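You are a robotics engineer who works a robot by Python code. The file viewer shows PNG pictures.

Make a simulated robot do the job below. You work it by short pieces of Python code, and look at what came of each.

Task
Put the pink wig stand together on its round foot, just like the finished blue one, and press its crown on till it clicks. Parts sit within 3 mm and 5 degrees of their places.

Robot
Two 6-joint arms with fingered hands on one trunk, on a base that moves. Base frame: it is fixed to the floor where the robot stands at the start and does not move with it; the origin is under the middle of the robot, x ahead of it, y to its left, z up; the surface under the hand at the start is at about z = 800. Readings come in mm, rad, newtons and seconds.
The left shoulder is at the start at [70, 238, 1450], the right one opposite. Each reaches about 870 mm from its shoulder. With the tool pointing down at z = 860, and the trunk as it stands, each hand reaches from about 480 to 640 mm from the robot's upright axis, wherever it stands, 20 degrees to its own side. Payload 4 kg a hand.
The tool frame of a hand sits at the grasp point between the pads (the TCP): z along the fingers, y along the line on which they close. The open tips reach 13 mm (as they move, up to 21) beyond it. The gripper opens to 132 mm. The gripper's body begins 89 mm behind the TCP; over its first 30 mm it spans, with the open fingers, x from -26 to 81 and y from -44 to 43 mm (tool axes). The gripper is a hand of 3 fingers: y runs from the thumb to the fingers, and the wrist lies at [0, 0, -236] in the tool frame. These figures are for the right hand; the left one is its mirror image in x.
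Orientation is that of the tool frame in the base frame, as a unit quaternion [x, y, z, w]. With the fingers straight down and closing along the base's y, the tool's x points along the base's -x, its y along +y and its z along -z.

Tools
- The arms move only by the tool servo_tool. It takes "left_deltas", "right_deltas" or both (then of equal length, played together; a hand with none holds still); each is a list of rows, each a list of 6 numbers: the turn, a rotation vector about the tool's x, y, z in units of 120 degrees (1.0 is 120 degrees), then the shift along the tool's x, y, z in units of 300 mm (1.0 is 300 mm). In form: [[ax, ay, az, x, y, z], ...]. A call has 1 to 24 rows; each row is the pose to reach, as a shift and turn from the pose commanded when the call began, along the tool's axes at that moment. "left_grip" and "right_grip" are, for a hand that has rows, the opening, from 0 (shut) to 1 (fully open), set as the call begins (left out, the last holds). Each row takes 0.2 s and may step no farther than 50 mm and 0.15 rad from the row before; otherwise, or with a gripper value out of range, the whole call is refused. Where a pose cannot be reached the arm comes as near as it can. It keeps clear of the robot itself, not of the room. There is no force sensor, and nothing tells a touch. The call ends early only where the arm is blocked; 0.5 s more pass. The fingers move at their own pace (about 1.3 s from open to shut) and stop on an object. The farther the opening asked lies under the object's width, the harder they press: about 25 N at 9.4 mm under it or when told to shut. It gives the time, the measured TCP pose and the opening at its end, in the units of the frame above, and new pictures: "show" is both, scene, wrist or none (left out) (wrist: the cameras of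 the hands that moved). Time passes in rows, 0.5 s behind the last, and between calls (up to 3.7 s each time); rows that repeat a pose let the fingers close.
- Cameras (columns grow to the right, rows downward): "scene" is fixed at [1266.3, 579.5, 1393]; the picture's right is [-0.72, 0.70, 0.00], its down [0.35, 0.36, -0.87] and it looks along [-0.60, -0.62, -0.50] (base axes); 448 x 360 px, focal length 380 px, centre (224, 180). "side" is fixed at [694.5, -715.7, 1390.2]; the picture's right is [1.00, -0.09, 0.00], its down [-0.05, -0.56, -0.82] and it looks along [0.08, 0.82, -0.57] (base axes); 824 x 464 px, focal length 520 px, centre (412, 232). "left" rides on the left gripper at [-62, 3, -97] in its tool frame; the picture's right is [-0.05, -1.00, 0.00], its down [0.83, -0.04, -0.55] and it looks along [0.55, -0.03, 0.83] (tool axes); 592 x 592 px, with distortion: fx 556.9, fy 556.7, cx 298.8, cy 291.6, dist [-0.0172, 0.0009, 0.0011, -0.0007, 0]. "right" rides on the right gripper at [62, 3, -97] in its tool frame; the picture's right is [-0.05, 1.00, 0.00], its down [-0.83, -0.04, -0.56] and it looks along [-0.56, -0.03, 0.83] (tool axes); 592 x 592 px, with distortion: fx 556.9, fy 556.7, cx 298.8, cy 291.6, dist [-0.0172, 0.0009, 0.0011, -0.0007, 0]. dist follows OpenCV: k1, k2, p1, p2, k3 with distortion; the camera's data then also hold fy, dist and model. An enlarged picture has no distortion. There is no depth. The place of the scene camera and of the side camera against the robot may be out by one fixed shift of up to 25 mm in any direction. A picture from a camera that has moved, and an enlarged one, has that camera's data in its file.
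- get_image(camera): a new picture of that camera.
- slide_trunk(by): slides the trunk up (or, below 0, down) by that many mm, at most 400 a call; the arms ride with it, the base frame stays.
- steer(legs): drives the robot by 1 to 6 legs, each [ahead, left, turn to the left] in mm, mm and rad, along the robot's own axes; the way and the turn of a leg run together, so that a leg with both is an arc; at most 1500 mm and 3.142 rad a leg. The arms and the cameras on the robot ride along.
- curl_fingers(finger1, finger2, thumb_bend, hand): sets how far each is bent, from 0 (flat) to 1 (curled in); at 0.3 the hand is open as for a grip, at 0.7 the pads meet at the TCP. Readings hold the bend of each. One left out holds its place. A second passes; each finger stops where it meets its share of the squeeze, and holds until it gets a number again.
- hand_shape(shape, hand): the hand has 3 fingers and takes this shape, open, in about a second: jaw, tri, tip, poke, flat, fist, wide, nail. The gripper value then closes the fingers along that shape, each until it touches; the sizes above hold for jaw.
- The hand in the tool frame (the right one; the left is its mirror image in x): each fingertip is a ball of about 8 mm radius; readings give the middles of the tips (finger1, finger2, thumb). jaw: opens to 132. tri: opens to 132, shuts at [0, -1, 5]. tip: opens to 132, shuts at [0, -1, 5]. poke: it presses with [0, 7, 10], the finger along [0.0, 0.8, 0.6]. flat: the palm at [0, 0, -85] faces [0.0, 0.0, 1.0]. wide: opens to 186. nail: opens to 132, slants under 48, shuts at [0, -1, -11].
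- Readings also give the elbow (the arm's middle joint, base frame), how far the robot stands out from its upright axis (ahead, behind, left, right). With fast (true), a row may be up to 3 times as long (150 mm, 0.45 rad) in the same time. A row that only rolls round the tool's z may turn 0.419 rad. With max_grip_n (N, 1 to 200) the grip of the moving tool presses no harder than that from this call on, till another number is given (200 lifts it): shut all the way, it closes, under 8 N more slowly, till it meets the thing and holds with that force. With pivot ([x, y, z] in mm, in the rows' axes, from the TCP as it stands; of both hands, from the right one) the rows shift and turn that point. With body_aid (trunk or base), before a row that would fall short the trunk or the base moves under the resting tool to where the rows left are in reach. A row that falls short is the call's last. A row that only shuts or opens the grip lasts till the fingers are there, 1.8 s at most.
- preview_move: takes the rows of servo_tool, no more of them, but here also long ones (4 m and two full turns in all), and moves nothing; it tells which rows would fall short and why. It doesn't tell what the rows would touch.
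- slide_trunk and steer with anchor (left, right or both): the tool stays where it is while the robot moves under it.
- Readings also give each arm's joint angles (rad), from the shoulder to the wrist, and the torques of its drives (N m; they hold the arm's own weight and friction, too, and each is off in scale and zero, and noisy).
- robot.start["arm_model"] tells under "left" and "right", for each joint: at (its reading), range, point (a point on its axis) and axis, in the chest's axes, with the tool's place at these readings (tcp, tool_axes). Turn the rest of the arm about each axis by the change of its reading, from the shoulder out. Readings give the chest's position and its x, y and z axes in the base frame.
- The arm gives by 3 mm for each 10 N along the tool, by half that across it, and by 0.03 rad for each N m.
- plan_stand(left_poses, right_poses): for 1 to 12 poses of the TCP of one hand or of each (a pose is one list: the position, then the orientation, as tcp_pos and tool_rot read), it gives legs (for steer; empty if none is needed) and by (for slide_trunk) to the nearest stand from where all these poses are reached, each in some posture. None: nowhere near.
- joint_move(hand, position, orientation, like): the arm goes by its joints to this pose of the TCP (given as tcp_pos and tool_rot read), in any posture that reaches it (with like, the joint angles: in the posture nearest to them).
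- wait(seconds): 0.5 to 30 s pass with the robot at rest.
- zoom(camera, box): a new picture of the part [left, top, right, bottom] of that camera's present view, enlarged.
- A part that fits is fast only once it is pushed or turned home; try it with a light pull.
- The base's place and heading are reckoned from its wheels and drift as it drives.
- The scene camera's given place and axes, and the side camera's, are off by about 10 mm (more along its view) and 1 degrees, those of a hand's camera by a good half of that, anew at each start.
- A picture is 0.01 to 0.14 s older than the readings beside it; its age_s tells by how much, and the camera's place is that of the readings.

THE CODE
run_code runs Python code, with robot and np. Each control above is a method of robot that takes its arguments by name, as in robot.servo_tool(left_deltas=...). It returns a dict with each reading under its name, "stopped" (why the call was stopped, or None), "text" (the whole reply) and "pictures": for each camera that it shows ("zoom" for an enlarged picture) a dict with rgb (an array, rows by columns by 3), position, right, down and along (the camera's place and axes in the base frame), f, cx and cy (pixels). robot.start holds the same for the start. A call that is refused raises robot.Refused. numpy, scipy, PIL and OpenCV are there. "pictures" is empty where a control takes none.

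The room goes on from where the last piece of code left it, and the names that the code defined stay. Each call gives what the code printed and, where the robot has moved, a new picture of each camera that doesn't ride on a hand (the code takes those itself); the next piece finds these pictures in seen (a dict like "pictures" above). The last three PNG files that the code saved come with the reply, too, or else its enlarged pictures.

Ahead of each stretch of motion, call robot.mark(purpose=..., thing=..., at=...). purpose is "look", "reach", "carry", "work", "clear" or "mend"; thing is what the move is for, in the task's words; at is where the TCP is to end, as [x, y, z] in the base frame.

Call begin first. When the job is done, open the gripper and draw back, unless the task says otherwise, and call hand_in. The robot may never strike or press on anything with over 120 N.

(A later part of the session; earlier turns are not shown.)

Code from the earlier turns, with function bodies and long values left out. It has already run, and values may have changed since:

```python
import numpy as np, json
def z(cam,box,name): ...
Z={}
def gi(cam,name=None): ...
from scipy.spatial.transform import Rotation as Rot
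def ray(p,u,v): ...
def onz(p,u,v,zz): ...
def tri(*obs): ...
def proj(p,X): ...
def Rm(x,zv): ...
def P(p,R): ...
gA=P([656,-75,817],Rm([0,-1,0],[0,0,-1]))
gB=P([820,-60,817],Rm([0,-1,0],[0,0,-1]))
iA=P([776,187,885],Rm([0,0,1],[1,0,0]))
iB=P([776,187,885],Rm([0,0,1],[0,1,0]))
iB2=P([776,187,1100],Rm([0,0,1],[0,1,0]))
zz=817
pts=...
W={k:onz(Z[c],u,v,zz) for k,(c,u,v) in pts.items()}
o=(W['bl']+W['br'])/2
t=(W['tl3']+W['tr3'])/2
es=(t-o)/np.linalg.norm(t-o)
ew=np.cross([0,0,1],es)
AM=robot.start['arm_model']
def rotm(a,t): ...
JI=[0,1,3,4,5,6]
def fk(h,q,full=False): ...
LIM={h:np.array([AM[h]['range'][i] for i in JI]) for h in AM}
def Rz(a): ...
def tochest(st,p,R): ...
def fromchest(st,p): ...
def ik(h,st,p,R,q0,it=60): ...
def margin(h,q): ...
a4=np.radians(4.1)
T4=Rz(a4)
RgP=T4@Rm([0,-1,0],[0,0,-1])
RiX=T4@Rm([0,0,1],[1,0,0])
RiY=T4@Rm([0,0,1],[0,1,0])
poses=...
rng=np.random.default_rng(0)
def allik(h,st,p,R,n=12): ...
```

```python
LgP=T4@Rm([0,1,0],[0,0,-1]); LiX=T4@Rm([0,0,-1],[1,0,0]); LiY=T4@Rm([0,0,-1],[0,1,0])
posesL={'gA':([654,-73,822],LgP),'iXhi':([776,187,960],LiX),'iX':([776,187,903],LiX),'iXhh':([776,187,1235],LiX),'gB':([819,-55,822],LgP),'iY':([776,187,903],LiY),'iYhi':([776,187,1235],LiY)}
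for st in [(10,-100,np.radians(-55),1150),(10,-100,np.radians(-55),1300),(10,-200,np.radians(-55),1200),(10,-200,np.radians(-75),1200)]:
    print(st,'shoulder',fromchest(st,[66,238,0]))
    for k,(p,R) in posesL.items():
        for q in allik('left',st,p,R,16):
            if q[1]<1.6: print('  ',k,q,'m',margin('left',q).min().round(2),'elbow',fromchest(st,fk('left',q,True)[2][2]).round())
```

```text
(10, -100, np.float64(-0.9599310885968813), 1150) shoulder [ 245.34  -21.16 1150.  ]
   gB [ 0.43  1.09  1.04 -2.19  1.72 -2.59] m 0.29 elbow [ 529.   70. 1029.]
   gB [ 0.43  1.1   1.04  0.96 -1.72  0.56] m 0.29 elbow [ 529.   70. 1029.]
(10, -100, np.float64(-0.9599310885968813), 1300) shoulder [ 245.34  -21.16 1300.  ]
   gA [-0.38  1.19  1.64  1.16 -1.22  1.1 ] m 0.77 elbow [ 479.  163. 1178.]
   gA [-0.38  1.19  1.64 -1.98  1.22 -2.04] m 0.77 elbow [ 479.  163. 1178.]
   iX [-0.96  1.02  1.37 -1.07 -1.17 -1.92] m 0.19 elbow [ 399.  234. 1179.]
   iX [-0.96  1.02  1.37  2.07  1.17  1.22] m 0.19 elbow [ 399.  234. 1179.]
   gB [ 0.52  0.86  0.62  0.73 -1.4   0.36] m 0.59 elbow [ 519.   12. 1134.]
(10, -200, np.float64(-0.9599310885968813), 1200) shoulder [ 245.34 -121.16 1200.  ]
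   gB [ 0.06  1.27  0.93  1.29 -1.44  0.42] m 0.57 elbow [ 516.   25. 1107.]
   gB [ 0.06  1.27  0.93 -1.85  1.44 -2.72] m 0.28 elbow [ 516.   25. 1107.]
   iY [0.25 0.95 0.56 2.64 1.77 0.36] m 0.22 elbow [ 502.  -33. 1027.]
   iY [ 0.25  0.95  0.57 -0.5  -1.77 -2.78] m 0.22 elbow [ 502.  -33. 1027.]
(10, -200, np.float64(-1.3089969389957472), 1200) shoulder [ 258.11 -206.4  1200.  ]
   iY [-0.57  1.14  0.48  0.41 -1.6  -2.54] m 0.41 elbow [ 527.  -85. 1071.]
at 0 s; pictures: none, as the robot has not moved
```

```python
def nrm(v): return v/np.linalg.norm(v)
def crs(a,b): return np.array([a[1]*b[2]-a[2]*b[1],a[2]*b[0]-a[0]*b[2],a[0]*b[1]-a[1]*b[0]])
def sp1(w,u,v):
    u=u-w*(w@u);v=v-w*(w@v);return np.arctan2(w@crs(u,v),u@v)
def sp2(w1,w2,u,v):
    c=w1@w2;al=(c*(w2@u)-w1@v)/(c*c-1);be=(c*(w1@v)-w2@u)/(c*c-1);n=crs(w1,w2)
    g2=(u@u-al*al-be*be-2*al*be*c)/(n@n)
    if g2<0: return []
    o=[]
    for s in (1,-1):
        zc=al*w1+be*w2+s*np.sqrt(g2)*n; o.append((sp1(w1,zc,v),sp1(w2,u,zc)))
    return o
def wrap(a): return (a+np.pi)%(2*np.pi)-np.pi
GE={}
for h in AM:
    m=AM[h];GE[h]=dict(ax=[nrm(np.array(m['axis'][i])) for i in JI],pt=[np.array(m['point'][i]) for i in JI],at=np.array([m['at'][i] for i in JI]),R0=np.array(m['tool_axes']).T,tcp=np.array(m['tcp']))
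def aik(h,st,p,R,tol=0.0):
    g=GE[h];ax=g['ax'];pt=g['pt'];pc,Rc=tochest(st,p,R)
    S=pt[1];E=pt[2];W0=pt[4];wl=g['R0'].T@(W0-g['tcp']);Wd=pc+Rc@wl
    w=ax[2];u=W0-E;v=S-E;up=u-w*(w@u);vp=v-w*(w@v);d2=((Wd-S)**2).sum()-(w@(u-v))**2
    c=(up@up+vp@vp-d2)/(2*np.linalg.norm(up)*np.linalg.norm(vp))
    if abs(c)>1: return []
    t0=sp1(w,u,v);out=[]
    for t3 in (t0+np.arccos(c),t0-np.arccos(c)):
        q3=wrap(t3+g['at'][2])
        if not LIM[h][2,0]<q3<LIM[h][2,1]: continue
        R3=rotm(w,t3);W1=E+R3@u
        for t1,t2 in sp2(ax[0],ax[1],W1-S,nrm(Wd-S)*np.linalg.norm(W1-S)):
            Ra=rotm(ax[0],t1)@rotm(ax[1],t2)@R3;Rw=Ra.T@Rc@g['R0'].T
            for t4,t5 in sp2(ax[3],ax[4],ax[5],nrm(Rw@ax[5])):
                Rr=(rotm(ax[3],t4)@rotm(ax[4],t5)).T@Rw;e=nrm(crs(ax[5],np.array([0,1.,0])))
                q=wrap(np.array([t1,t2,t3,t4,t5,sp1(ax[5],e,Rr@e)])+g['at'])
                if margin(h,q).min()>-tol: out.append(q)
    return out
BLUE=np.array([530,420.])
def clear(h,st,q):
    pos,Rt,pts,_=fk(h,q,True);S,E,W=fromchest(st,pts[[1,2,4]]);T=fromchest(st,pos-Rt[:,2]*100)
    c=1e9
    for a,b,r in ((S,E,60),(E,W,55),(W,T,50)):
        for t in np.linspace(0,1,7):
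            X=a+(b-a)*t
            if X[0]>280-r and X[1]>-330-r: c=min(c,X[2]-r-(825 if X[1]<70 else 800))
            c=min(c,np.hypot(max(np.linalg.norm(X[:2]-BLUE)-80,0),max(X[2]-1140,0))-r)
    return c
def best(h,st3,pose,zs,f=lambda q:True):
    b=(-9,None,None)
    for zc in zs:
        st=(*st3,zc)
        for q in aik(h,st,*pose):
            if q[1]<1.55 and f(q):
                m=margin(h,q);m[2]=min(m[2],q[2]-0.25);s=min(m.min(),abs(q[4])-0.1,clear(h,st,q)/60)
                if s>b[0]: b=(s,zc,q)
    return b
import time;t0=time.time()
poses['iXhh']=([776,187,1235],RiX)
zs=range(1050,1491,40)
for h,PS,hds,ys in (('left',posesL,(-20,-30,-40,-50,-60),(-200,-120,-40,40,120)),('right',poses,(20,30,40,50,60),(-80,0,80,160))):
    print(h,list(PS))
    for hd in hds:
        for y in ys:
            st3=(25-0.07*y,y,np.radians(hd))
            print(hd,y,' '.join('%s:%.2f@%s'%(k,*best(h,st3,ps,zs,lambda q:q[4]<0)[:2]) for k,ps in PS.items()))
print(time.time()-t0)
```

```text
left ['gA', 'iXhi', 'iX', 'iXhh', 'gB', 'iY', 'iYhi']
-20 -200 gA:0.58@1410 iXhi:0.57@1170 iX:0.49@1130 iXhh:0.56@1450 gB:0.16@1050 iY:-9.00@None iYhi:0.30@1090
-20 -120 gA:0.44@1370 iXhi:0.38@1410 iX:0.42@1370 iXhh:0.59@1050 gB:-9.00@None iY:-9.00@None iYhi:0.18@1130
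-20 -40 gA:0.31@1370 iXhi:0.39@1450 iX:0.42@1370 iXhh:0.57@1050 gB:-9.00@None iY:-9.00@None iYhi:-9.00@None
-20 40 gA:0.18@1290 iXhi:0.43@1210 iX:0.46@1370 iXhh:0.60@1410 gB:-9.00@None iY:-9.00@None iYhi:-9.00@None
-20 120 gA:0.07@1130 iXhi:0.38@1410 iX:0.38@1370 iXhh:0.37@1490 gB:-9.00@None iY:-9.00@None iYhi:-9.00@None
-30 -200 gA:0.71@1450 iXhi:0.61@1330 iX:0.58@1370 iXhh:-9.00@None gB:0.36@1210 iY:0.09@1170 iYhi:0.33@1050
-30 -120 gA:0.61@1450 iXhi:0.57@1450 iX:0.54@1290 iXhh:-9.00@None gB:0.32@1170 iY:-0.06@1050 iYhi:0.24@1050
-30 -40 gA:0.49@1410 iXhi:0.55@1450 iX:0.56@1410 iXhh:0.10@1450 gB:-9.00@None iY:-9.00@None iYhi:0.11@1090
-30 40 gA:0.37@1370 iXhi:0.56@1450 iX:0.53@1410 iXhh:0.26@1370 gB:-9.00@None iY:-9.00@None iYhi:-9.00@None
-30 120 gA:0.26@1290 iXhi:0.52@1450 iX:0.53@1370 iXhh:0.54@1410 gB:-9.00@None iY:-9.00@None iYhi:-9.00@None
-40 -200 gA:0.76@1450 iXhi:0.66@1410 iX:0.64@1370 iXhh:-9.00@None gB:0.44@1290 iY:0.14@1210 iYhi:0.30@1050
-40 -120 gA:0.70@1450 iXhi:0.71@1410 iX:0.70@1370 iXhh:-9.00@None gB:0.41@1250 iY:0.13@1210 iYhi:0.24@1050
-40 -40 gA:0.65@1450 iXhi:0.68@1410 iX:0.67@1370 iXhh:-9.00@None gB:0.37@1210 iY:0.07@1170 iYhi:0.17@1050
-40 40 gA:0.55@1410 iXhi:0.66@1450 iX:0.68@1410 iXhh:0.32@1450 gB:0.18@1050 iY:-9.00@None iYhi:0.05@1050
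-40 120 gA:0.44@1330 iXhi:0.66@1450 iX:0.59@1410 iXhh:0.11@1410 gB:-9.00@None iY:-9.00@None iYhi:-9.00@None
-50 -200 gA:0.78@1410 iXhi:0.44@1410 iX:0.54@1370 iXhh:-9.00@None gB:0.59@1290 iY:0.21@1250 iYhi:0.16@1050
-50 -120 gA:0.78@1450 iXhi:0.65@1450 iX:0.55@1370 iXhh:-9.00@None gB:0.52@1290 iY:0.12@1250 iYhi:0.18@1050
-50 -40 gA:0.72@1450 iXhi:0.72@1450 iX:0.70@1410 iXhh:-9.00@None gB:0.42@1290 iY:0.04@1210 iYhi:0.16@1050
-50 40 gA:0.62@1450 iXhi:0.78@1450 iX:0.76@1410 iXhh:-9.00@None gB:0.37@1210 iY:-9.00@None iYhi:0.11@1050
-50 120 gA:0.52@1370 iXhi:0.64@1450 iX:0.73@1410 iXhh:0.21@1490 gB:0.09@1050 iY:-9.00@None iYhi:-9.00@None
-60 -200 gA:0.72@1490 iXhi:0.31@1410 iX:0.42@1370 iXhh:-9.00@None gB:0.70@1290 iY:0.24@1250 iYhi:0.05@1490
-60 -120 gA:0.78@1450 iXhi:0.49@1450 iX:0.45@1410 iXhh:-9.00@None gB:0.72@1250 iY:0.11@1250 iYhi:-9.00@None
-60 -40 gA:0.78@1450 iXhi:0.53@1450 iX:0.61@1410 iXhh:-9.00@None gB:0.57@1290 iY:0.08@1250 iYhi:0.06@1050
-60 40 gA:0.75@1450 iXhi:0.64@1450 iX:0.71@1410 iXhh:-9.00@None gB:0.44@1250 iY:-9.00@None iYhi:0.10@1050
-60 120 gA:0.63@1410 iXhi:0.70@1450 iX:0.77@1410 iXhh:-9.00@None gB:0.33@1210 iY:-9.00@None iYhi:0.06@1050
right ['gA', 'iXhi', 'iX', 'gB', 'iY', 'iYhi', 'iXhh']
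20 -80 gA:0.18@1410 iXhi:-9.00@None iX:-9.00@None gB:-9.00@None iY:-9.00@None iYhi:-9.00@None iXhh:-9.00@None
20 0 gA:0.11@1250 iXhi:0.01@1290 iX:0.02@1250 gB:-9.00@None iY:-9.00@None iYhi:-0.05@1250 iXhh:-9.00@None
20 80 gA:0.08@1250 iXhi:0.16@1370 iX:0.14@1290 gB:-9.00@None iY:-9.00@None iYhi:0.26@1250 iXhh:0.06@1490
20 160 gA:0.07@1210 iXhi:0.29@1410 iX:0.28@1330 gB:-9.00@None iY:-9.00@None iYhi:0.23@1250 iXhh:0.22@1490
30 -80 gA:0.26@1330 iXhi:0.07@1290 iX:0.06@1250 gB:-9.00@None iY:0.18@1050 iYhi:0.46@1250 iXhh:-9.00@None
30 0 gA:0.24@1330 iXhi:0.19@1370 iX:0.18@1290 gB:0.01@1090 iY:0.28@1090 iYhi:0.63@1250 iXhh:0.10@1490
30 80 gA:0.26@1290 iXhi:0.31@1410 iX:0.30@1330 gB:-9.00@None iY:0.37@1090 iYhi:0.56@1330 iXhh:0.25@1490
30 160 gA:0.30@1210 iXhi:0.43@1410 iX:0.43@1370 gB:-0.21@1170 iY:0.33@1050 iYhi:0.46@1290 iXhh:0.48@1250
40 -80 gA:0.39@1370 iXhi:0.22@1330 iX:0.23@1290 gB:0.16@1130 iY:0.38@1090 iYhi:0.78@1290 iXhh:0.16@1450
40 0 gA:0.42@1330 iXhi:0.33@1410 iX:0.34@1330 gB:0.10@1130 iY:0.38@1130 iYhi:0.75@1330 iXhh:0.29@1450
40 80 gA:0.65@1210 iXhi:0.45@1410 iX:0.45@1370 gB:0.02@1130 iY:0.38@1090 iYhi:0.70@1290 iXhh:0.53@1330
40 160 gA:0.44@1290 iXhi:0.57@1450 iX:0.56@1370 gB:-9.00@None iY:0.38@1090 iYhi:0.57@1250 iXhh:0.46@1090
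50 -80 gA:0.54@1370 iXhi:0.31@1370 iX:0.39@1330 gB:0.26@1210 iY:0.38@1130 iYhi:0.90@1250 iXhh:0.38@1050
50 0 gA:0.75@1290 iXhi:0.42@1410 iX:0.49@1370 gB:0.24@1170 iY:0.38@1090 iYhi:0.76@1130 iXhh:0.60@1370
50 80 gA:0.53@1370 iXhi:0.59@1450 iX:0.49@1370 gB:0.20@1090 iY:0.38@1170 iYhi:0.65@1090 iXhh:0.43@1090
50 160 gA:0.35@1370 iXhi:0.67@1450 iX:0.65@1410 gB:0.07@1090 iY:0.29@1170 iYhi:0.46@1090 iXhh:0.36@1050
60 -80 gA:0.77@1370 iXhi:0.40@1410 iX:0.41@1370 gB:0.42@1210 iY:0.38@1210 iYhi:0.84@1090 iXhh:0.59@1330
60 0 gA:0.61@1410 iXhi:0.56@1450 iX:0.43@1370 gB:0.36@1210 iY:0.24@1250 iYhi:0.64@1050 iXhh:0.39@1130
60 80 gA:0.38@1450 iXhi:0.58@1450 iX:0.65@1410 gB:0.15@1250 iY:0.02@1210 iYhi:0.14@1450 iXhh:0.28@1050
60 160 gA:0.17@1410 iXhi:0.67@1450 iX:0.75@1410 gB:-9.00@None iY:0.13@1130 iYhi:-9.00@None iXhh:-9.00@None
2.1611382961273193
at 0 s; pictures: none, as the robot has not moved
```

```python
def Rdown(deg): # right hand, tool x (camera side) toward heading deg
    a=np.radians(deg); return Rm([np.cos(a),np.sin(a),0],[0,0,-1])
ex={'gRing':([535,-98,812],),'pRing':([776,187,1055],),'pRinghi':([776,187,1150],),'gCr':([503,-253,812],),'pCr':([776,187,1115],),'pCrhi':([776,187,1160],)}
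for st3 in [(25,-40,np.radians(55)),(25,-80,np.radians(60)),(0,-50,np.radians(60))]:
    print(st3,fromchest((*st3,0),[66,-238,0]))
    for k,ps in poses.items():
        for zc in (1448,1370,1300,1200,1130):
            s,_,q=best('right',st3,ps,[zc],lambda q:q[4]<0)
            if q is not None: print('  ',k,zc,round(s,2),q,fromchest((*st3,zc),fk('right',q,True)[2][2]).round())
st3=(25,-40,np.radians(55))
for k,(p,) in ex.items():
    for zc in (1490,1400,1300,1200):
        print(k,zc,[(d,round(best('right',st3,(p,Rdown(d)),[zc],lambda q:q[4]<0)[0],2)) for d in (49,139,229,319)])
```

```text
(25, -40, np.float64(0.9599310885968813)) [ 260.34 -118.84    0.  ]
   gA 1448 0.5 [-0.14  0.7   1.21  0.77 -1.17 -2.5 ] [ 427. -241. 1202.]
   gA 1370 0.69 [-0.3   0.93  1.51  0.95 -1.24 -2.31] [ 455. -288. 1178.]
   gA 1300 0.66 [-0.5   1.28  1.7   1.22 -1.12 -2.12] [ 502. -309. 1206.]
   iXhi 1448 0.21 [ 0.45  0.1   0.46 -2.01 -0.96 -2.31] [ 383.   -1. 1175.]
   iXhi 1370 0.2 [ 0.22  0.13  1.09 -1.67 -0.86 -2.8 ] [ 351.  -61. 1067.]
   iXhi 1200 0.21 [ 0.18  0.2   1.68 -1.14 -0.94  2.78] [363. -85. 897.]
   iXhi 1130 -0.81 [ 0.25  0.24  1.82 -0.98 -1.04  2.56] [383. -75. 836.]
   iX 1370 0.46 [ 0.35  0.11  0.71 -1.9  -0.91 -2.48] [ 368.  -27. 1081.]
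   iX 1300 0.13 [ 0.21  0.14  1.15 -1.62 -0.85 -2.87] [350. -65. 996.]
   iX 1200 0.02 [ 0.16  0.18  1.53 -1.3  -0.89  2.99] [352. -85. 894.]
   iX 1130 -0.94 [ 0.19  0.21  1.71 -1.11 -0.96  2.74] [366. -84. 829.]
   gB 1300 0.18 [ 0.46  0.83  0.76  0.73 -1.44 -2.82] [ 525. -154. 1121.]
   gB 1200 0.32 [ 0.39  0.99  1.05  0.89 -1.66 -2.68] [ 534. -194. 1051.]
   gB 1130 0.22 [ 0.45  1.08  1.14  0.95 -1.79 -2.64] [ 544. -205. 1007.]
   iY 1200 0.38 [ 0.39  0.76  0.74  2.37 -1.24 -0.25] [ 508. -150.  998.]
   iY 1130 0.38 [ 0.28  0.89  1.02  2.45 -1.1  -0.08] [ 513. -191.  946.]
   iYhi 1448 0.4 [ 0.27  0.92  1.06  2.47 -1.08 -0.05] [ 515. -197. 1269.]
   iYhi 1370 0.33 [ 0.25  1.06  1.23  2.53 -0.98  0.09] [ 528. -223. 1226.]
   iYhi 1300 0.33 [ 0.3   1.16  1.31  2.53 -0.94  0.24] [ 539. -233. 1188.]
   iYhi 1200 0.52 [ 0.54  1.19  1.32  2.34 -1.    0.53] [ 554. -218. 1115.]
   iYhi 1130 0.77 [ 0.83  1.11  1.27  2.09 -1.15  0.74] [ 567. -181. 1056.]
   iXhh 1448 0.31 [ 0.2   0.22  1.74 -1.08 -0.98  2.69] [ 370.  -83. 1148.]
   iXhh 1370 0.54 [ 0.3   0.25  1.88 -0.92 -1.09  2.46] [ 395.  -67. 1083.]
   iXhh 1300 0.57 [ 0.42  0.28  1.95 -0.81 -1.2   2.28] [ 421.  -42. 1032.]
   iXhh 1200 0.55 [ 0.67  0.28  1.96 -0.71 -1.34  2.06] [456.   5. 978.]
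   iXhh 1130 0.6 [ 0.86  0.27  1.91 -0.68 -1.41  1.92] [475.  42. 953.]
(25, -80, np.float64(1.0471975511965976)) [ 266.31 -138.03    0.  ]
   gA 1448 0.59 [-0.19  0.73  1.23  0.81 -1.14 -2.42] [ 444. -257. 1209.]
   gA 1370 0.78 [-0.36  0.98  1.52  0.99 -1.19 -2.21] [ 479. -301. 1192.]
   gA 1300 0.48 [-0.67  1.46  1.71  1.35 -0.92 -1.99] [ 542. -296. 1254.]
   iXhi 1370 0.2 [ 0.25  0.17  1.04 -1.62 -0.92 -2.8 ] [ 366.  -70. 1072.]
   iXhi 1200 0.18 [ 0.2   0.26  1.64 -1.14 -1.02  2.82] [383. -99. 903.]
   iXhi 1130 -0.7 [ 0.26  0.3   1.78 -0.99 -1.11  2.61] [403. -90. 843.]
   iX 1370 0.38 [ 0.4   0.14  0.63 -1.85 -0.96 -2.47] [ 380.  -30. 1090.]
   iX 1300 0.14 [ 0.24  0.17  1.1  -1.57 -0.92 -2.86] [ 365.  -75. 1001.]
   iX 1130 -0.84 [ 0.21  0.27  1.67 -1.11 -1.03  2.78] [386. -98. 835.]
   gB 1300 0.25 [ 0.37  0.89  0.8   0.82 -1.42 -2.75] [ 533. -174. 1124.]
   gB 1200 0.4 [ 0.29  1.08  1.07  1.01 -1.61 -2.6 ] [ 546. -216. 1064.]
   gB 1130 0.29 [ 0.32  1.19  1.17  1.1  -1.72 -2.54] [ 556. -229. 1026.]
   iY 1200 0.38 [ 0.32  0.81  0.77  2.47 -1.18 -0.27] [ 517. -169. 1001.]
   iY 1130 0.29 [ 0.2   0.96  1.04  2.57 -1.02 -0.13] [ 526. -211.  955.]
   iYhi 1448 0.27 [ 0.18  0.99  1.08  2.59 -1.   -0.11] [ 528. -217. 1280.]
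   iYhi 1370 0.15 [ 0.13  1.16  1.25  2.71 -0.89  0.  ] [ 544. -244. 1247.]
   iYhi 1300 0.07 [ 0.13  1.31  1.32  2.79 -0.84  0.09] [ 554. -257. 1222.]
   iYhi 1200 0.29 [ 0.36  1.36  1.34  2.58 -0.87  0.41] [ 563. -249. 1147.]
   iYhi 1130 0.67 [ 0.72  1.23  1.29  2.19 -1.05  0.71] [ 574. -207. 1070.]
   iXhh 1448 0.26 [ 0.22  0.27  1.7  -1.08 -1.05  2.74] [ 390.  -97. 1154.]
   iXhh 1370 0.48 [ 0.31  0.32  1.84 -0.93 -1.15  2.52] [ 414.  -82. 1090.]
   iXhh 1300 0.61 [ 0.44  0.35  1.9  -0.82 -1.25  2.34] [ 438.  -58. 1041.]
   iXhh 1200 0.59 [ 0.67  0.36  1.92 -0.73 -1.37  2.12] [468. -11. 985.]
   iXhh 1130 0.58 [ 0.87  0.33  1.87 -0.71 -1.43  1.97] [482.  27. 958.]
(0, -50, np.float64(1.0471975511965976)) [ 241.31 -108.03    0.  ]
   gA 1448 0.49 [-0.18  0.78  1.13  0.9  -1.09 -2.51] [ 431. -230. 1220.]
   gA 1370 0.7 [-0.4   1.04  1.43  1.1  -1.11 -2.3 ] [ 464. -276. 1211.]
   iXhi 1448 0.09 [ 0.5   0.19  0.34 -1.97 -0.97 -2.24] [ 383.   15. 1187.]
   iXhi 1370 0.22 [ 0.22  0.24  1.06 -1.56 -0.89 -2.78] [ 356.  -62. 1074.]
   iXhi 1200 0.14 [ 0.16  0.38  1.66 -1.03 -1.03  2.86] [ 383. -101.  912.]
   iXhi 1130 -0.5 [ 0.22  0.45  1.8  -0.88 -1.13  2.67] [407. -97. 855.]
   iX 1370 0.41 [ 0.36  0.21  0.66 -1.81 -0.92 -2.45] [ 367.  -21. 1088.]
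   iX 1300 0.16 [ 0.2   0.25  1.12 -1.51 -0.89 -2.84] [ 356.  -68. 1003.]
   iX 1130 -0.69 [ 0.17  0.39  1.69 -1.   -1.04  2.82] [ 387. -101.  844.]
   gB 1300 0.08 [ 0.53  0.9   0.54  0.76 -1.37 -2.92] [ 521. -123. 1143.]
   gB 1200 0.26 [ 0.37  1.08  0.91  0.96 -1.59 -2.74] [ 527. -177. 1071.]
   gB 1130 0.3 [ 0.39  1.18  1.01  1.04 -1.71 -2.68] [ 535. -192. 1030.]
   iY 1200 0.27 [ 0.46  0.83  0.52  2.41 -1.34 -0.32] [ 507. -119. 1020.]
   iY 1130 0.29 [ 0.26  0.97  0.89  2.57 -1.15 -0.15] [ 508. -174.  964.]
   iYhi 1448 0.27 [ 0.24  1.    0.93  2.59 -1.13 -0.13] [ 510. -181. 1289.]
   iYhi 1370 0.14 [ 0.17  1.17  1.11  2.72 -1.01 -0.02] [ 522. -212. 1253.]
   iYhi 1300 0.05 [ 0.16  1.32  1.2   2.81 -0.96  0.07] [ 531. -226. 1226.]
   iYhi 1200 0.25 [ 0.39  1.36  1.22  2.61 -0.99  0.36] [ 539. -219. 1152.]
   iYhi 1130 0.64 [ 0.77  1.24  1.16  2.22 -1.15  0.64] [ 550. -178. 1077.]
   iXhh 1448 0.22 [ 0.17  0.41  1.72 -0.97 -1.06  2.78] [ 392. -101. 1164.]
   iXhh 1370 0.42 [ 0.26  0.48  1.85 -0.81 -1.18  2.59] [ 420.  -92. 1104.]
   iXhh 1300 0.58 [ 0.38  0.52  1.92 -0.69 -1.28  2.43] [ 446.  -73. 1055.]
   iXhh 1200 0.58 [ 0.63  0.54  1.94 -0.58 -1.4   2.2 ] [476. -28. 996.]
   iXhh 1130 0.56 [ 0.83  0.5   1.89 -0.56 -1.45  2.03] [489.  13. 965.]
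gRing 1490 [(49, np.float64(0.62)), (139, np.float64(0.62)), (229, np.float64(0.62)), (319, -9)]
gRing 1400 [(49, np.float64(0.54)), (139, np.float64(0.54)), (229, np.float64(0.54)), (319, np.float64(0.14))]
gRing 1300 [(49, -9), (139, -9), (229, -9), (319, -9)]
gRing 1200 [(49, -9), (139, -9), (229, -9), (319, -9)]
pRing 1490 [(49, np.float64(0.23)), (139, np.float64(0.23)), (229, np.float64(0.23)), (319, np.float64(0.12))]
pRing 1400 [(49, np.float64(0.23)), (139, np.float64(0.23)), (229, np.float64(0.23)), (319, np.float64(0.08))]
pRing 1300 [(49, np.float64(0.02)), (139, np.float64(0.02)), (229, np.float64(0.01)), (319, np.float64(0.02))]
pRing 1200 [(49, -9), (139, -9), (229, -9), (319, -9)]
pRinghi 1490 [(49, np.float64(0.22)), (139, np.float64(0.22)), (229, np.float64(0.22)), (319, np.float64(0.07))]
pRinghi 1400 [(49, np.float64(0.02)), (139, np.float64(0.02)), (229, np.float64(0.02)), (319, np.float64(0.02))]
pRinghi 1300 [(49, -9), (139, -9), (229, -9), (319, -9)]
pRinghi 1200 [(49, -9), (139, -9), (229, -9), (319, -9)]
gCr 1490 [(49, np.float64(0.35)), (139, np.float64(0.35)), (229, np.float64(0.35)), (319, -9)]
gCr 1400 [(49, -9), (139, -9), (229, -9), (319, -9)]
gCr 1300 [(49, -9), (139, -9), (229, -9), (319, -9)]
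gCr 1200 [(49, -9), (139, -9), (229, -9), (319, -9)]
pCr 1490 [(49, np.float64(0.31)), (139, np.float64(0.31)), (229, np.float64(0.31)), (319, np.float64(0.09))]
pCr 1400 [(49, np.float64(0.09)), (139, np.float64(0.09)), (229, np.float64(0.09)), (319, np.float64(0.07))]
pCr 1300 [(49, -9), (139, -9), (229, -9), (319, -9)]
pCr 1200 [(49, -9), (139, -9), (229, -9), (319, -9)]
pCrhi 1490 [(49, np.float64(0.19)), (139, np.float64(0.19)), (229, np.float64(0.19)), (319, np.float64(0.07))]
pCrhi 1400 [(49, np.float64(0.01)), (139, np.float64(0.01)), (229, np.float64(0.01)), (319, np.float64(0.01))]
pCrhi 1300 [(49, -9), (139, -9), (229, -9), (319, -9)]
pCrhi 1200 [(49, -9), (139, -9), (229, -9), (319, -9)]
at 0 s; pictures: none, as the robot has not moved
```

```python
from scipy.spatial.transform import Slerp
from scipy.interpolate import CubicSpline, PchipInterpolator
from scipy.spatial.transform import RotationSpline
S={'r':robot.start}
def cur(h='right',r=None):
    r=r or S['r']; return np.array(r[h+'_tcp_pos'],float),Rot.from_quat(r[h+'_tool_rot']).as_matrix()
def curq(h='right'): return np.array(S['r'][h+'_joint angles'])[JI]
def curst():
    r=S['r'];x,y,hd=r['robot x, y, heading'];return (x,y,hd,r['chest position'][2])
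def plan(start,wps,v=40,w=0.12,n=None,ease=True):
    ps=np.array([start[0]]+[np.array(p,float) for p,_ in wps]);Rs=Rot.from_matrix([start[1]]+[R for _,R in wps])
    d=[max(np.linalg.norm(ps[i+1]-ps[i])/v,(Rs[i].inv()*Rs[i+1]).magnitude()/w,1e-3) for i in range(len(wps))]
    s=np.r_[0,np.cumsum(d)]
    fp=PchipInterpolator(s,ps) if len(wps)>1 else (lambda t:ps[0]+np.outer(t/s[-1],ps[1]-ps[0]))
    fr=Slerp(s,Rs)
    ss=np.linspace(0,s[-1],400);pp=fp(ss);rr=fr(ss)
    dd=np.maximum(np.linalg.norm(np.diff(pp,axis=0),axis=1)/v,(rr[:-1].inv()*rr[1:]).magnitude()/w)+1e-9
    L=np.r_[0,np.cumsum(dd)]
    if n is None: n=max(1,int(np.ceil(L[-1]+(1.2 if ease and L[-1]>1 else 0))))
    wt=np.ones(n)
    if ease and n>=3: wt[0]=0.5;wt[-1]=0.4
    if ease and n>=6: wt[-2]=0.8
    u=np.interp(np.cumsum(wt)/wt.sum()*L[-1],L,ss);u=np.clip(u,0,s[-1])
    return list(zip(fp(u),fr(u).as_matrix()))
def torows(start,path):
    p0,R0=start
    return [list(map(float,np.r_[Rot.from_matrix(R0.T@R).as_rotvec()/np.radians(120),R0.T@(p-p0)/300])) for p,R in path]
def check(h,path,st=None,q=None,verbose=True):
    st=st or curst();q=curq(h) if q is None else q;worst=9;out=[]
    for i,(p,R) in enumerate(path):
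        sol=aik(h,st,p,R,tol=0.3)
        if not sol: print('  row',i,'no ik');worst=-9;continue
        q2=min(sol,key=lambda s:np.abs(s-q).sum());jump=np.abs(q2-q).max();q=q2;m=margin(h,q)
        worst=min(worst,m.min())
        if verbose: print('  ',i,p.round(),q,'m%.2f jump%.2f clr%d'%(m.min(),jump,clear(h,st,q)))
    return worst,q
def show(r,h='right'):
    print('t',r['t'],'stopped',r['stopped'],h,np.array(r[h+'_tcp_pos']),np.array(r[h+'_tool_rot']).round(4).tolist(),'gap',r[h+'_finger_gap'],'q',np.array(r[h+'_joint angles']),'base',r['robot x, y, heading'],'chest',r['chest position'])
print(robot.start['right_tool_rot'],robot.start['right_tcp_pos'])
pL=plan(cur('left'),[([380,270,965],cur('left')[1])],n=9)
pR=plan(cur('right'),[([585,-105,965],Rdown(232))],n=9)
check('left',pL);w,q=check('right',pR)
for f in np.linspace(0,1,7)[1:]:
    st=(15*f,-55*f,np.radians(57)*f,1448);w,q=check('right',pR[-1:],st,q)
for k,zc in (('gA',1380),('iXhi',1380),('iX',1380),('gB',1180),('iYhi',1180),('iY',1180),('gB',1150),('iYhi',1150),('iY',1150)):
    print(k,zc,best('right',(15,-55,np.radians(57)),poses[k],[zc],lambda q:q[4]<0))
print(robot.preview_move(left_deltas=torows(cur('left'),pL),right_deltas=torows(cur('right'),pR))['text'])
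```

```text
[0.0, 1.0, -0.001, 0.0] [455.4, -245.0, 1010.0]
   0 [ 582.  213. 1066.] [ 0.62 -0.06  1.35 -0.05 -1.97  1.58] m0.03 jump0.05 clr85
   1 [ 554.  221. 1052.] [ 0.52 -0.05  1.48 -0.04 -2.    1.57] m0.01 jump0.13 clr70
   2 [ 526.  229. 1038.] [ 0.42 -0.03  1.59 -0.03 -2.01  1.57] m-0.00 jump0.11 clr61
   3 [ 498.  237. 1024.] [ 0.32 -0.01  1.68 -0.01 -2.01  1.57] m-0.00 jump0.10 clr55
   4 [ 470.  245. 1010.] [ 0.22  0.02  1.77  0.02 -2.    1.57] m0.01 jump0.10 clr55
   5 [442. 253. 996.] [ 0.13  0.05  1.85  0.06 -1.98  1.58] m0.03 jump0.10 clr59
   6 [414. 261. 982.] [ 0.03  0.09  1.91  0.1  -1.95  1.6 ] m0.06 jump0.10 clr67
   7 [391. 267. 971.] [-0.05  0.12  1.96  0.13 -1.91  1.62] m0.09 jump0.08 clr76
   8 [380. 270. 965.] [-0.09  0.14  1.98  0.15 -1.89  1.63] m0.11 jump0.04 clr81
   0 [ 464. -236. 1007.] [ 0.2  -0.    1.79 -0.01 -2.   -1.63] m0.01 jump0.07 clr232
   1 [ 481. -218. 1001.] [ 0.24 -0.06  1.71 -0.07 -1.96 -1.76] m0.05 jump0.13 clr226
   2 [ 497. -200.  995.] [ 0.29 -0.11  1.63 -0.12 -1.92 -1.87] m0.09 jump0.11 clr220
   3 [ 514. -181.  990.] [ 0.34 -0.15  1.53 -0.15 -1.87 -1.98] m0.13 jump0.10 clr214
   4 [ 531. -163.  984.] [ 0.39 -0.19  1.43 -0.18 -1.82 -2.07] m0.18 jump0.10 clr208
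   5 [ 548. -145.  978.] [ 0.45 -0.22  1.32 -0.2  -1.77 -2.16] m0.19 jump0.11 clr202
   6 [ 565. -127.  972.] [ 0.51 -0.24  1.19 -0.21 -1.71 -2.25] m0.16 jump0.13 clr197
   7 [ 578. -112.  967.] [ 0.57 -0.25  1.07 -0.21 -1.66 -2.31] m0.15 jump0.12 clr192
   8 [ 585. -105.  965.] [ 0.61 -0.26  1.01 -0.21 -1.63 -2.34] m0.14 jump0.06 clr190
   0 [ 585. -105.  965.] [ 0.47 -0.11  1.26 -0.09 -1.74 -2.28] m0.27 jump0.25 clr190
   0 [ 585. -105.  965.] [ 0.34  0.09  1.46  0.08 -1.8  -2.16] m0.21 jump0.20 clr190
   0 [ 585. -105.  965.] [ 0.19  0.32  1.62  0.33 -1.81 -1.97] m0.20 jump0.24 clr190
   0 [ 585. -105.  965.] [-0.02  0.62  1.75  0.62 -1.69 -1.71] m0.31 jump0.30 clr190
   0 [ 585. -105.  965.] [-0.36  1.02  1.85  0.96 -1.37 -1.41] m0.64 jump0.41 clr190
  row 0 no ik
gA 1380 (np.float64(0.6748992429940772), 1380, array([-0.27,  0.91,  1.44,  0.94, -1.22, -2.33]))
iXhi 1380 (np.float64(0.2664883852542985), 1380, array([ 0.27,  0.16,  0.98, -1.68, -0.88, -2.74]))
iX 1380 (np.float64(0.25069066824524944), 1380, array([ 0.45,  0.13,  0.5 , -1.95, -0.95, -2.36]))
gB 1180 (np.float64(0.31923548693598747), 1180, array([ 0.42,  1.03,  1.02,  0.9 , -1.68, -2.68]))
iYhi 1180 (np.float64(0.5914186011512919), 1180, array([ 0.63,  1.18,  1.26,  2.27, -1.05,  0.57]))
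iY 1180 (np.float64(0.38281216903653026), 1180, array([ 0.39,  0.81,  0.76,  2.4 , -1.22, -0.21]))
gB 1150 (np.float64(0.26893317634123215), 1150, array([ 0.44,  1.07,  1.07,  0.93, -1.74, -2.66]))
iYhi 1150 (np.float64(0.704152841353562), 1150, array([ 0.75,  1.15,  1.24,  2.16, -1.11,  0.66]))
iY 1150 (np.float64(0.3828346514420465), 1150, array([ 0.33,  0.86,  0.89,  2.44, -1.15, -0.14]))
right hand would fall short: row 5, 6, 7, 8, 9 (row 5: the arm would meet the robot's body; short by 10.0 mm and 0.052 rad; no clear posture reaches the last pose from here; it does with the base 71.0 mm ahead and 71.0 to the left; it does with the tool turned by [0.262, 0.035, 0.0] rad about the base axes; with body_aid the robot looks for a place from which the rows are in reach)
left fingertips at the last pose, as now bent (base frame): [[391.0, 344.0, 960.0], [367.0, 344.0, 960.0], [379.0, 195.0, 961.0]]
right fingertips at the last pose, as now bent (base frame): [[518.0, -69.0, 960.0], [533.0, -50.0, 960.0], [643.0, -152.0, 961.0]]
at 0 s; pictures: scene, side
```

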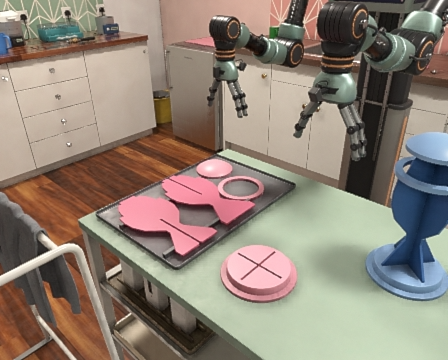

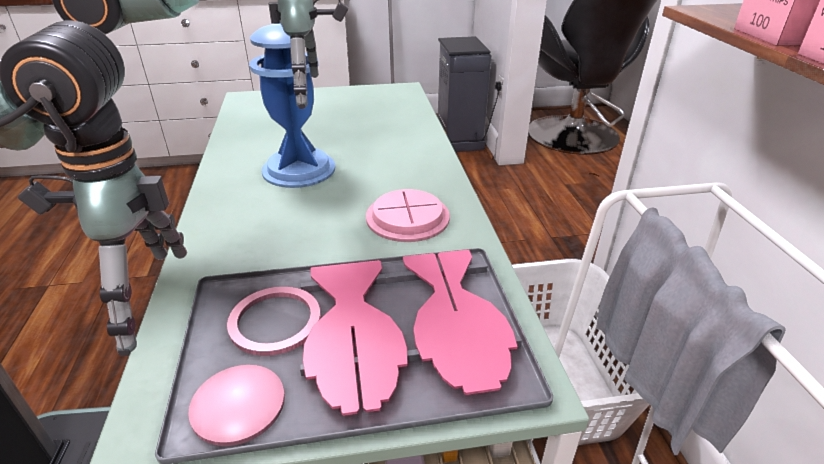

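```python
def score(st,p,R,h='right'):
    b=(-9,None)
    for q in aik(h,st,p,R):
        if q[4]<0 and q[1]<1.57:
            m=margin(h,q);s=min(m[0],q[1]+0.2,1.55-q[1],q[2]-0.35,m[2],m[3],m[4]+0.05,m[5]+0.05,abs(q[4])-0.2,(clear(h,st,q))/50)
            if s>b[0]: b=(s,q)
    return b
def sl(R0,R1,f): return Slerp([0,1],Rot.from_matrix([R0,R1]))(f).as_matrix()
phases={
'A':[([654,-73,900],RgP),([654,-73,822],RgP),([700,20,930],sl(RgP,RiX,0.3)),([750,120,955],sl(RgP,RiX,0.7)),([776,187,945],RiX),([776,187,903],RiX)],
'B':[([819,-55,900],RgP),([819,-55,822],RgP),([776,187,1235],RiY),([776,187,1050],RiY),([776,187,903],RiY)],
'ring':[([535,-98,812],Rdown(229)),([545,-80,880],Rdown(229)),([690,80,1140],Rdown(229)),([776,187,1145],Rdown(229)),([776,187,1055],Rdown(229))],
'crown':[([503,-253,812],Rdown(229)),([520,-220,860],Rdown(229)),([690,80,1140],Rdown(229)),([776,187,1145],Rdown(229)),([776,187,1110],Rdown(229))]}
for hd in (35,42,50,57,65):
    for y in (-100,-50,0,50,100,150):
        st3=(20-0.07*y,y,np.radians(hd));o=[]
        for k,ph in phases.items():
            zs={'A':range(1320,1450,20),'B':range(1090,1260,20)}.get(k,(1440,1465,1490))
            s,zc=max((min(score((*st3,zc),p,R)[0] for p,R in ph),zc) for zc in zs);o.append('%s %.2f@%d'%(k,s,zc))
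        print(hd,y,' | '.join(o))
```

```text
35 -100 A -9.00@1440 | B 0.02@1090 | ring -9.00@1490 | crown -9.00@1490
35 -50 A -9.00@1440 | B 0.11@1110 | ring -9.00@1490 | crown -9.00@1490
35 0 A -9.00@1440 | B 0.08@1130 | ring -9.00@1490 | crown -9.00@1490
35 50 A -9.00@1440 | B -9.00@1250 | ring -9.00@1490 | crown -9.00@1490
35 100 A -9.00@1440 | B -9.00@1250 | ring -9.00@1490 | crown -9.00@1490
35 150 A 0.10@1320 | B -9.00@1250 | ring 0.03@1490 | crown 0.06@1490
42 -100 A -9.00@1440 | B 0.09@1150 | ring -9.00@1490 | crown -9.00@1490
42 -50 A -9.00@1440 | B 0.11@1170 | ring -9.00@1490 | crown -9.00@1490
42 0 A 0.06@1320 | B 0.11@1170 | ring -9.00@1490 | crown -9.00@1490
42 50 A 0.09@1320 | B 0.10@1170 | ring -9.00@1490 | crown -9.00@1490
42 100 A -9.00@1440 | B -9.00@1250 | ring 0.10@1490 | crown 0.10@1490
42 150 A -9.00@1440 | B -9.00@1250 | ring 0.21@1490 | crown 0.21@1490
50 -100 A -9.00@1440 | B 0.13@1190 | ring -9.00@1490 | crown -9.00@1490
50 -50 A -9.00@1440 | B 0.14@1210 | ring -9.00@1490 | crown -9.00@1490
50 0 A -9.00@1440 | B 0.20@1210 | ring 0.09@1490 | crown 0.09@1490
50 50 A 0.04@1420 | B 0.21@1190 | ring 0.20@1490 | crown 0.20@1490
50 100 A 0.13@1420 | B 0.07@1190 | ring 0.19@1490 | crown 0.17@1490
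50 150 A 0.19@1440 | B -9.00@1250 | ring -9.00@1490 | crown -9.00@1490
57 -100 A -9.00@1440 | B 0.22@1210 | ring -9.00@1490 | crown -9.00@1490
57 -50 A -9.00@1440 | B 0.26@1210 | ring 0.13@1490 | crown 0.15@1490
57 0 A -0.01@1420 | B -9.00@1250 | ring 0.22@1490 | crown 0.13@1490
57 50 A -0.07@1440 | B -9.00@1250 | ring -9.00@1490 | crown -9.00@1490
57 100 A -9.00@1440 | B -9.00@1250 | ring -9.00@1490 | crown -9.00@1490
57 150 A -9.00@1440 | B -9.00@1250 | ring -9.00@1490 | crown -9.00@1490
65 -100 A -9.00@1440 | B -9.00@1250 | ring 0.23@1465 | crown 0.15@1490
65 -50 A -9.00@1440 | B -9.00@1250 | ring 0.09@1490 | crown 0.04@1490
65 0 A -9.00@1440 | B -9.00@1250 | ring -9.00@1490 | crown -9.00@1490
65 50 A -9.00@1440 | B -9.00@1250 | ring -9.00@1490 | crown -9.00@1490
65 100 A -9.00@1440 | B -9.00@1250 | ring -9.00@1490 | crown -9.00@1490
65 150 A -9.00@1440 | B -9.00@1250 | ring -9.00@1490 | crown -9.00@1490
at 0 s; pictures: none, as the robot has not moved
```

```python
def Ldown(deg): return Rdown(deg+180)   # left hand, camera side toward heading deg
phL={
'A':[([654,-73,900],LgP),([654,-73,822],LgP),([700,20,930],sl(LgP,LiX,0.3)),([750,120,955],sl(LgP,LiX,0.7)),([776,187,945],LiX),([776,187,903],LiX)],
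'gB':[([819,-55,900],LgP),([819,-55,822],LgP)],
'ring':[([535,-98,812],Ldown(49)),([545,-80,880],Ldown(49)),([690,80,1140],Ldown(49)),([776,187,1145],Ldown(49)),([776,187,1055],Ldown(49))],
'crown':[([503,-253,812],Ldown(49)),([520,-220,860],Ldown(49)),([690,80,1140],Ldown(49)),([776,187,1145],Ldown(49)),([776,187,1110],Ldown(49))]}
for hd in (-25,-32,-40,-47,-55):
    for y in (-150,-100,-50,0,50,100):
        st3=(20-0.07*y,y,np.radians(hd));o=[]
        for k,ph in phL.items():
            zs={'A':range(1250,1490,20),'gB':range(1090,1360,30)}.get(k,(1440,1465,1490))
            s,zc=max((min(score((*st3,zc),p,R,'left')[0] for p,R in ph),zc) for zc in zs);o.append('%s %.2f@%d'%(k,s,zc))
        print(hd,y,' | '.join(o))
st3=(17,40,np.radians(50))
for k,zc in (('A',1400),('A',1330),('B',1190),('ring',1490),('crown',1490)):
    for p,R in phases[k]: print(k,zc,p,score((*st3,zc),p,R))
```

```text
-25 -150 A 0.11@1330 | gB 0.12@1090 | ring 0.11@1490 | crown -9.00@1490
-25 -100 A 0.17@1330 | gB -9.00@1330 | ring 0.06@1490 | crown -9.00@1490
-25 -50 A 0.21@1350 | gB -9.00@1330 | ring -9.00@1490 | crown -9.00@1490
-25 0 A 0.13@1390 | gB -9.00@1330 | ring -9.00@1490 | crown -9.00@1490
-25 50 A 0.05@1330 | gB -9.00@1330 | ring -9.00@1490 | crown -9.00@1490
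-25 100 A -9.00@1470 | gB -9.00@1330 | ring -9.00@1490 | crown -9.00@1490
-32 -150 A 0.23@1350 | gB 0.23@1210 | ring 0.07@1490 | crown -9.00@1490
-32 -100 A 0.13@1390 | gB 0.17@1180 | ring 0.06@1490 | crown -9.00@1490
-32 -50 A 0.23@1370 | gB 0.07@1090 | ring 0.06@1490 | crown -9.00@1490
-32 0 A 0.27@1370 | gB -9.00@1330 | ring -9.00@1490 | crown -9.00@1490
-32 50 A 0.19@1370 | gB -9.00@1330 | ring -9.00@1490 | crown -9.00@1490
-32 100 A 0.12@1330 | gB -9.00@1330 | ring -9.00@1490 | crown -9.00@1490
-40 -150 A 0.17@1410 | gB 0.31@1270 | ring -9.00@1490 | crown -9.00@1490
-40 -100 A 0.34@1390 | gB 0.25@1240 | ring -9.00@1490 | crown -9.00@1490
-40 -50 A 0.22@1350 | gB 0.22@1210 | ring -9.00@1490 | crown -9.00@1490
-40 0 A 0.20@1410 | gB 0.18@1150 | ring -9.00@1490 | crown -9.00@1490
-40 50 A 0.34@1390 | gB -9.00@1330 | ring -9.00@1490 | crown -9.00@1490
-40 100 A 0.27@1350 | gB -9.00@1330 | ring -9.00@1490 | crown -9.00@1490
-47 -150 A -9.00@1470 | gB 0.37@1300 | ring -9.00@1490 | crown -9.00@1490
-47 -100 A 0.15@1430 | gB 0.31@1270 | ring -9.00@1490 | crown -9.00@1490
-47 -50 A 0.35@1430 | gB 0.29@1270 | ring -9.00@1490 | crown -9.00@1490
-47 0 A 0.22@1370 | gB 0.22@1240 | ring -9.00@1490 | crown -9.00@1490
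-47 50 A 0.06@1410 | gB 0.17@1150 | ring -9.00@1490 | crown 0.05@1440
-47 100 A 0.33@1390 | gB -9.00@1330 | ring -9.00@1490 | crown -9.00@1490
-55 -150 A -9.00@1470 | gB 0.36@1330 | ring -9.00@1490 | crown -9.00@1490
-55 -100 A -9.00@1470 | gB 0.46@1300 | ring -9.00@1490 | crown -9.00@1490
-55 -50 A 0.13@1450 | gB 0.37@1300 | ring -9.00@1490 | crown -9.00@1490
-55 0 A 0.27@1450 | gB 0.33@1270 | ring -9.00@1490 | crown -9.00@1490
-55 50 A 0.27@1390 | gB 0.28@1240 | ring -9.00@1490 | crown -9.00@1490
-55 100 A 0.01@1350 | gB 0.19@1180 | ring -9.00@1490 | crown -9.00@1490
A 1400 [654, -73, 900] (np.float64(0.3283870345239557), array([-0.48,  1.22,  1.59,  1.21, -1.1 , -2.32]))
A 1400 [654, -73, 822] (np.float64(0.5268113813801987), array([-0.26,  0.88,  1.35,  0.94, -1.18, -2.53]))
A 1400 [700, 20, 930] (np.float64(0.40416904860473685), array([-0.05,  0.64,  1.7 ,  0.13, -1.57, -2.65]))
A 1400 [750, 120, 955] (-9, None)
A 1400 [776, 187, 945] (np.float64(0.35343508795167794), array([ 0.18,  0.15,  0.98, -1.83, -0.8 , -2.57]))
A 1400 [776, 187, 903] (np.float64(0.2891827858225372), array([ 0.31,  0.14,  0.64, -2.04, -0.87, -2.3 ]))
A 1330 [654, -73, 900] (-9, None)
A 1330 [654, -73, 822] (np.float64(0.3778985648550226), array([-0.45,  1.17,  1.57,  1.17, -1.12, -2.34]))
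A 1330 [700, 20, 930] (np.float64(0.3242186566265583), array([-0.04,  0.79,  1.86,  0.29, -1.73, -2.59]))
A 1330 [750, 120, 955] (-9, None)
A 1330 [776, 187, 945] (np.float64(0.12077912662433184), array([ 0.09,  0.19,  1.33, -1.53, -0.77, -2.93]))
A 1330 [776, 187, 903] (np.float64(0.3327141743887136), array([ 0.13,  0.17,  1.14, -1.71, -0.77, -2.72]))
B 1190 [819, -55, 900] (np.float64(0.23151147428829705), array([ 0.53,  1.08,  1.07,  0.9 , -1.83, -2.79]))
B 1190 [819, -55, 822] (np.float64(0.2195679725450465), array([ 0.46,  1.  ,  0.98,  0.86, -1.67, -2.83]))
B 1190 [776, 187, 1235] (np.float64(0.37206851711583977), array([ 0.61,  1.18,  1.25,  2.35, -1.15,  0.51]))
B 1190 [776, 187, 1050] (np.float64(0.3364411764005628), array([ 0.29,  1.05,  1.15,  2.53, -1.14,  0.07]))
B 1190 [776, 187, 903] (np.float64(0.3280679729068404), array([ 0.43,  0.79,  0.68,  2.34, -1.38, -0.24]))
ring 1490 [535, -98, 812] (np.float64(0.7010757027853702), array([-0.45,  0.64,  1.37,  0.72, -0.96, -1.7 ]))
ring 1490 [545, -80, 880] (np.float64(0.5989773163985599), array([-0.55,  0.82,  1.63,  0.8 , -1.06, -1.51]))
ring 1490 [690, 80, 1140] (np.float64(0.17355603497467093), array([ 0.27,  0.86,  1.63,  0.87, -1.88, -1.51]))
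ring 1490 [776, 187, 1145] (np.float64(0.2273198407269152), array([ 0.86,  0.49,  0.92,  0.32, -1.83, -1.85]))
ring 1490 [776, 187, 1055] (np.float64(0.3395394574056093), array([ 0.83,  0.44,  0.69,  0.29, -1.58, -1.89]))
crown 1490 [503, -253, 812] (np.float64(0.37385639613545063), array([-0.78,  0.82,  1.27,  1.11, -0.62, -1.94]))
crown 1490 [520, -220, 860] (np.float64(0.24942356515033248), array([-0.9 ,  1.  ,  1.49,  1.09, -0.63, -1.66]))
crown 1490 [690, 80, 1140] (np.float64(0.17355603497467093), array([ 0.27,  0.86,  1.63,  0.87, -1.88, -1.51]))
crown 1490 [776, 187, 1145] (np.float64(0.2273198407269152), array([ 0.86,  0.49,  0.92,  0.32, -1.83, -1.85]))
crown 1490 [776, 187, 1110] (np.float64(0.31654958997666144), array([ 0.83,  0.47,  0.86,  0.31, -1.74, -1.86]))
at 0 s; pictures: none, as the robot has not moved
```

```python
pL=plan(cur('left'),[([380,270,945],cur('left')[1])],n=8)
pR=plan(cur('right'),[([420,-400,990],Rdown(190))],n=8)
print(check('left',pL,verbose=False),check('right',pR,verbose=False))
rl,rr=torows(cur('left'),pL),torows(cur('right'),pR)
tx=robot.preview_move(left_deltas=rl,right_deltas=rr)['text'];print(tx)
if 'short' not in tx or 'none' in tx.lower() or 'no row' in tx.lower():
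    robot.mark(purpose='reach',thing='pink plate slotted from the top',at=[654,-73,825])
    r=robot.servo_tool(left_deltas=rl,right_deltas=rr,right_grip=0.5);S['r']=r;show(r);show(r,'left');print(r['stands out'],r['right_fingertips'],r['right_bend'])
```

```text
(np.float64(0.019332048729913787), array([-0.1 ,  0.13,  1.93,  0.14, -1.83,  1.62])) (np.float64(0.0004002747290852149), array([ 0.02,  0.62,  1.79,  0.63, -1.77, -1.62]))
every row is in reach
left fingertips at the last pose, as now bent (base frame): [[392.0, 344.0, 940.0], [368.0, 344.0, 940.0], [380.0, 195.0, 941.0]]
right fingertips at the last pose, as now bent (base frame): [[394.0, -330.0, 985.0], [418.0, -326.0, 985.0], [432.0, -474.0, 985.0]]
t 2.7 stopped None right [ 419.3 -402.9  988.7] [-0.087, 0.996, 0.001, -0.002] gap 65.0 q [ 0.02  0.62  0.    1.79  0.64 -1.77 -1.61] base [-0.3, -0.0, 0.002] chest [2.9, -0.9, 1448.5]
t 2.7 stopped None left [378.8 267.9 945.9] [0.0, 1.0, 0.0, -0.001] gap 131.8 q [-0.11  0.13  0.    1.94  0.14 -1.83  1.62] base [-0.3, -0.0, 0.002] chest [2.9, -0.9, 1448.5]
[466.0, 235.0, 352.0, 495.0] [[11.9, 39.8, 4.5], [-11.6, 39.5, 4.6], [0.0, -41.2, 3.4]] [0.5, 0.5, 0.5]
at 3 s; pictures: scene, side
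```

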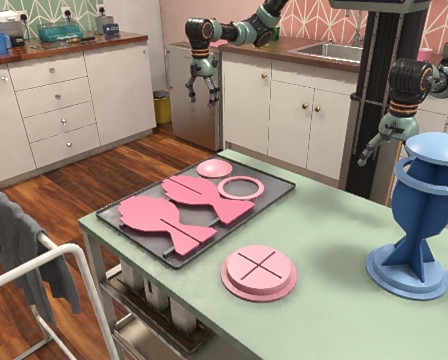

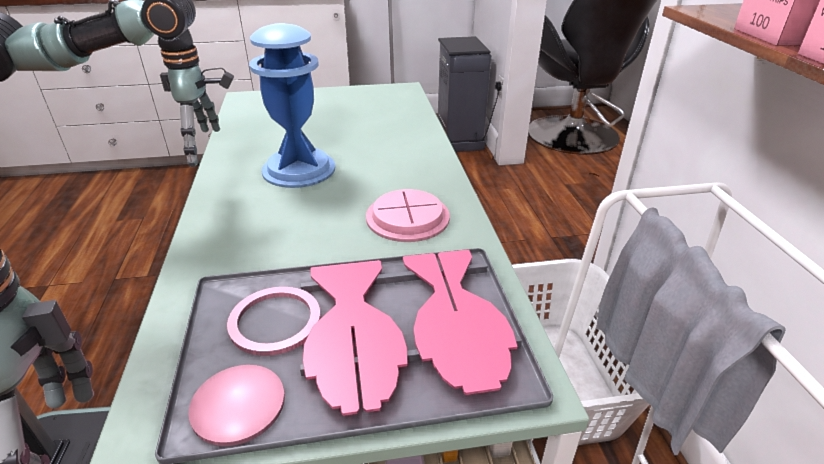

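```python
Z['r1']=gi('right','r1'); Z['l1']=gi('left','l1')
Z['s_blue2']=z('side',[215,14,353,92],'s_blue2')
```

```text
s_blue2 (464, 824, 3) {'position': array([ 694.5, -715.7, 1390.2]), 'right': array([ 1.  , -0.09,  0.  ]), 'down': array([-0.05, -0.56, -0.82]), 'along': array([ 0.08,  0.82, -0.57]), 'f': 3095.6, 'cx': 1173.4, 'cy': 1296.8, 'age_s': 0.081}
at 3 s; pictures: r1.png, l1.png, s_blue2.png
```

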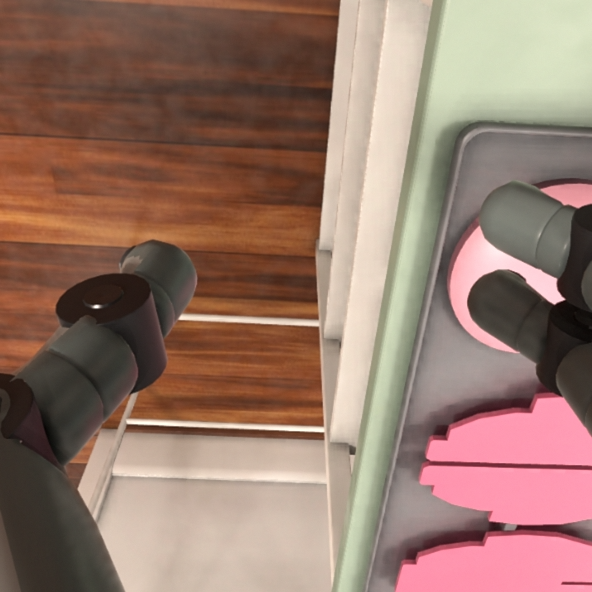

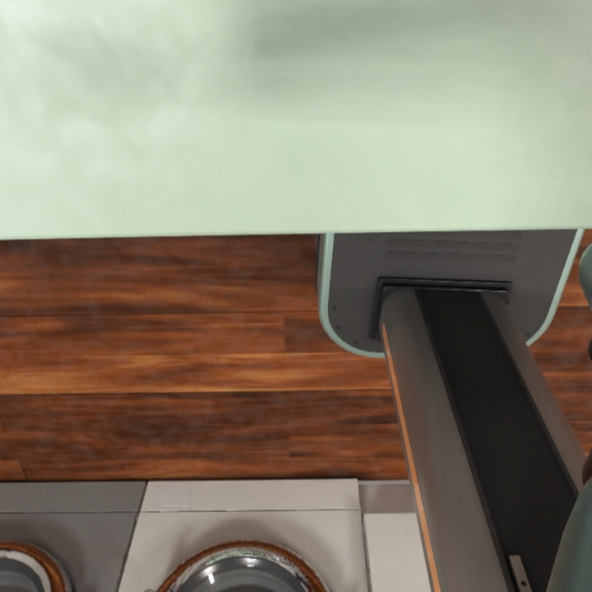

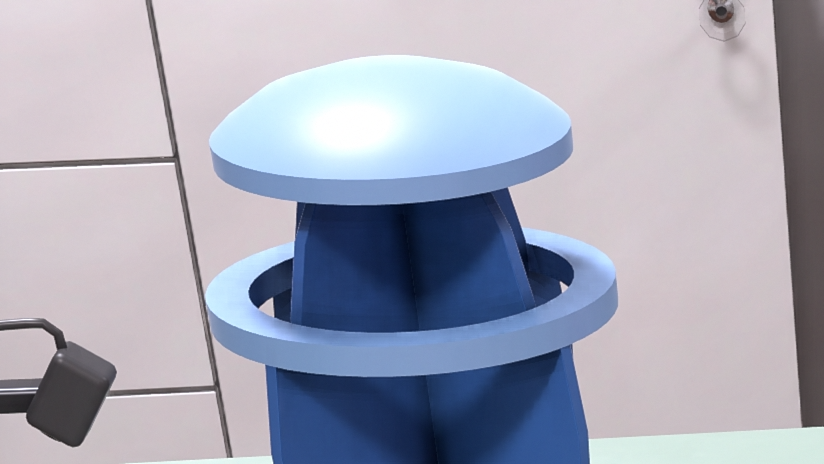

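```python
r=robot.steer(legs=[[28,22,float(np.radians(51))]]);S['r']=r;show(r)
if not r['stopped']:
    r=robot.slide_trunk(by=-45);S['r']=r;show(r);show(r,'left')
    Z['r2']=gi('right','r2');Z['r2']['tcp']=cur()
```

```text
t 9.3 stopped stopped in leg 1: the robot was blocked (the scanner: something stands in the base's way); the commanded pose is now the measured one right [594.3 -10.2 989.4] [-0.425, 0.905, 0.0, -0.002] gap 65.0 q [ 0.02  0.62  0.    1.79  0.64 -1.77 -1.61] base [10.9, 21.7, 0.704] chest [17.4, 26.4, 1448.7]
at 9 s; pictures: scene, side
```

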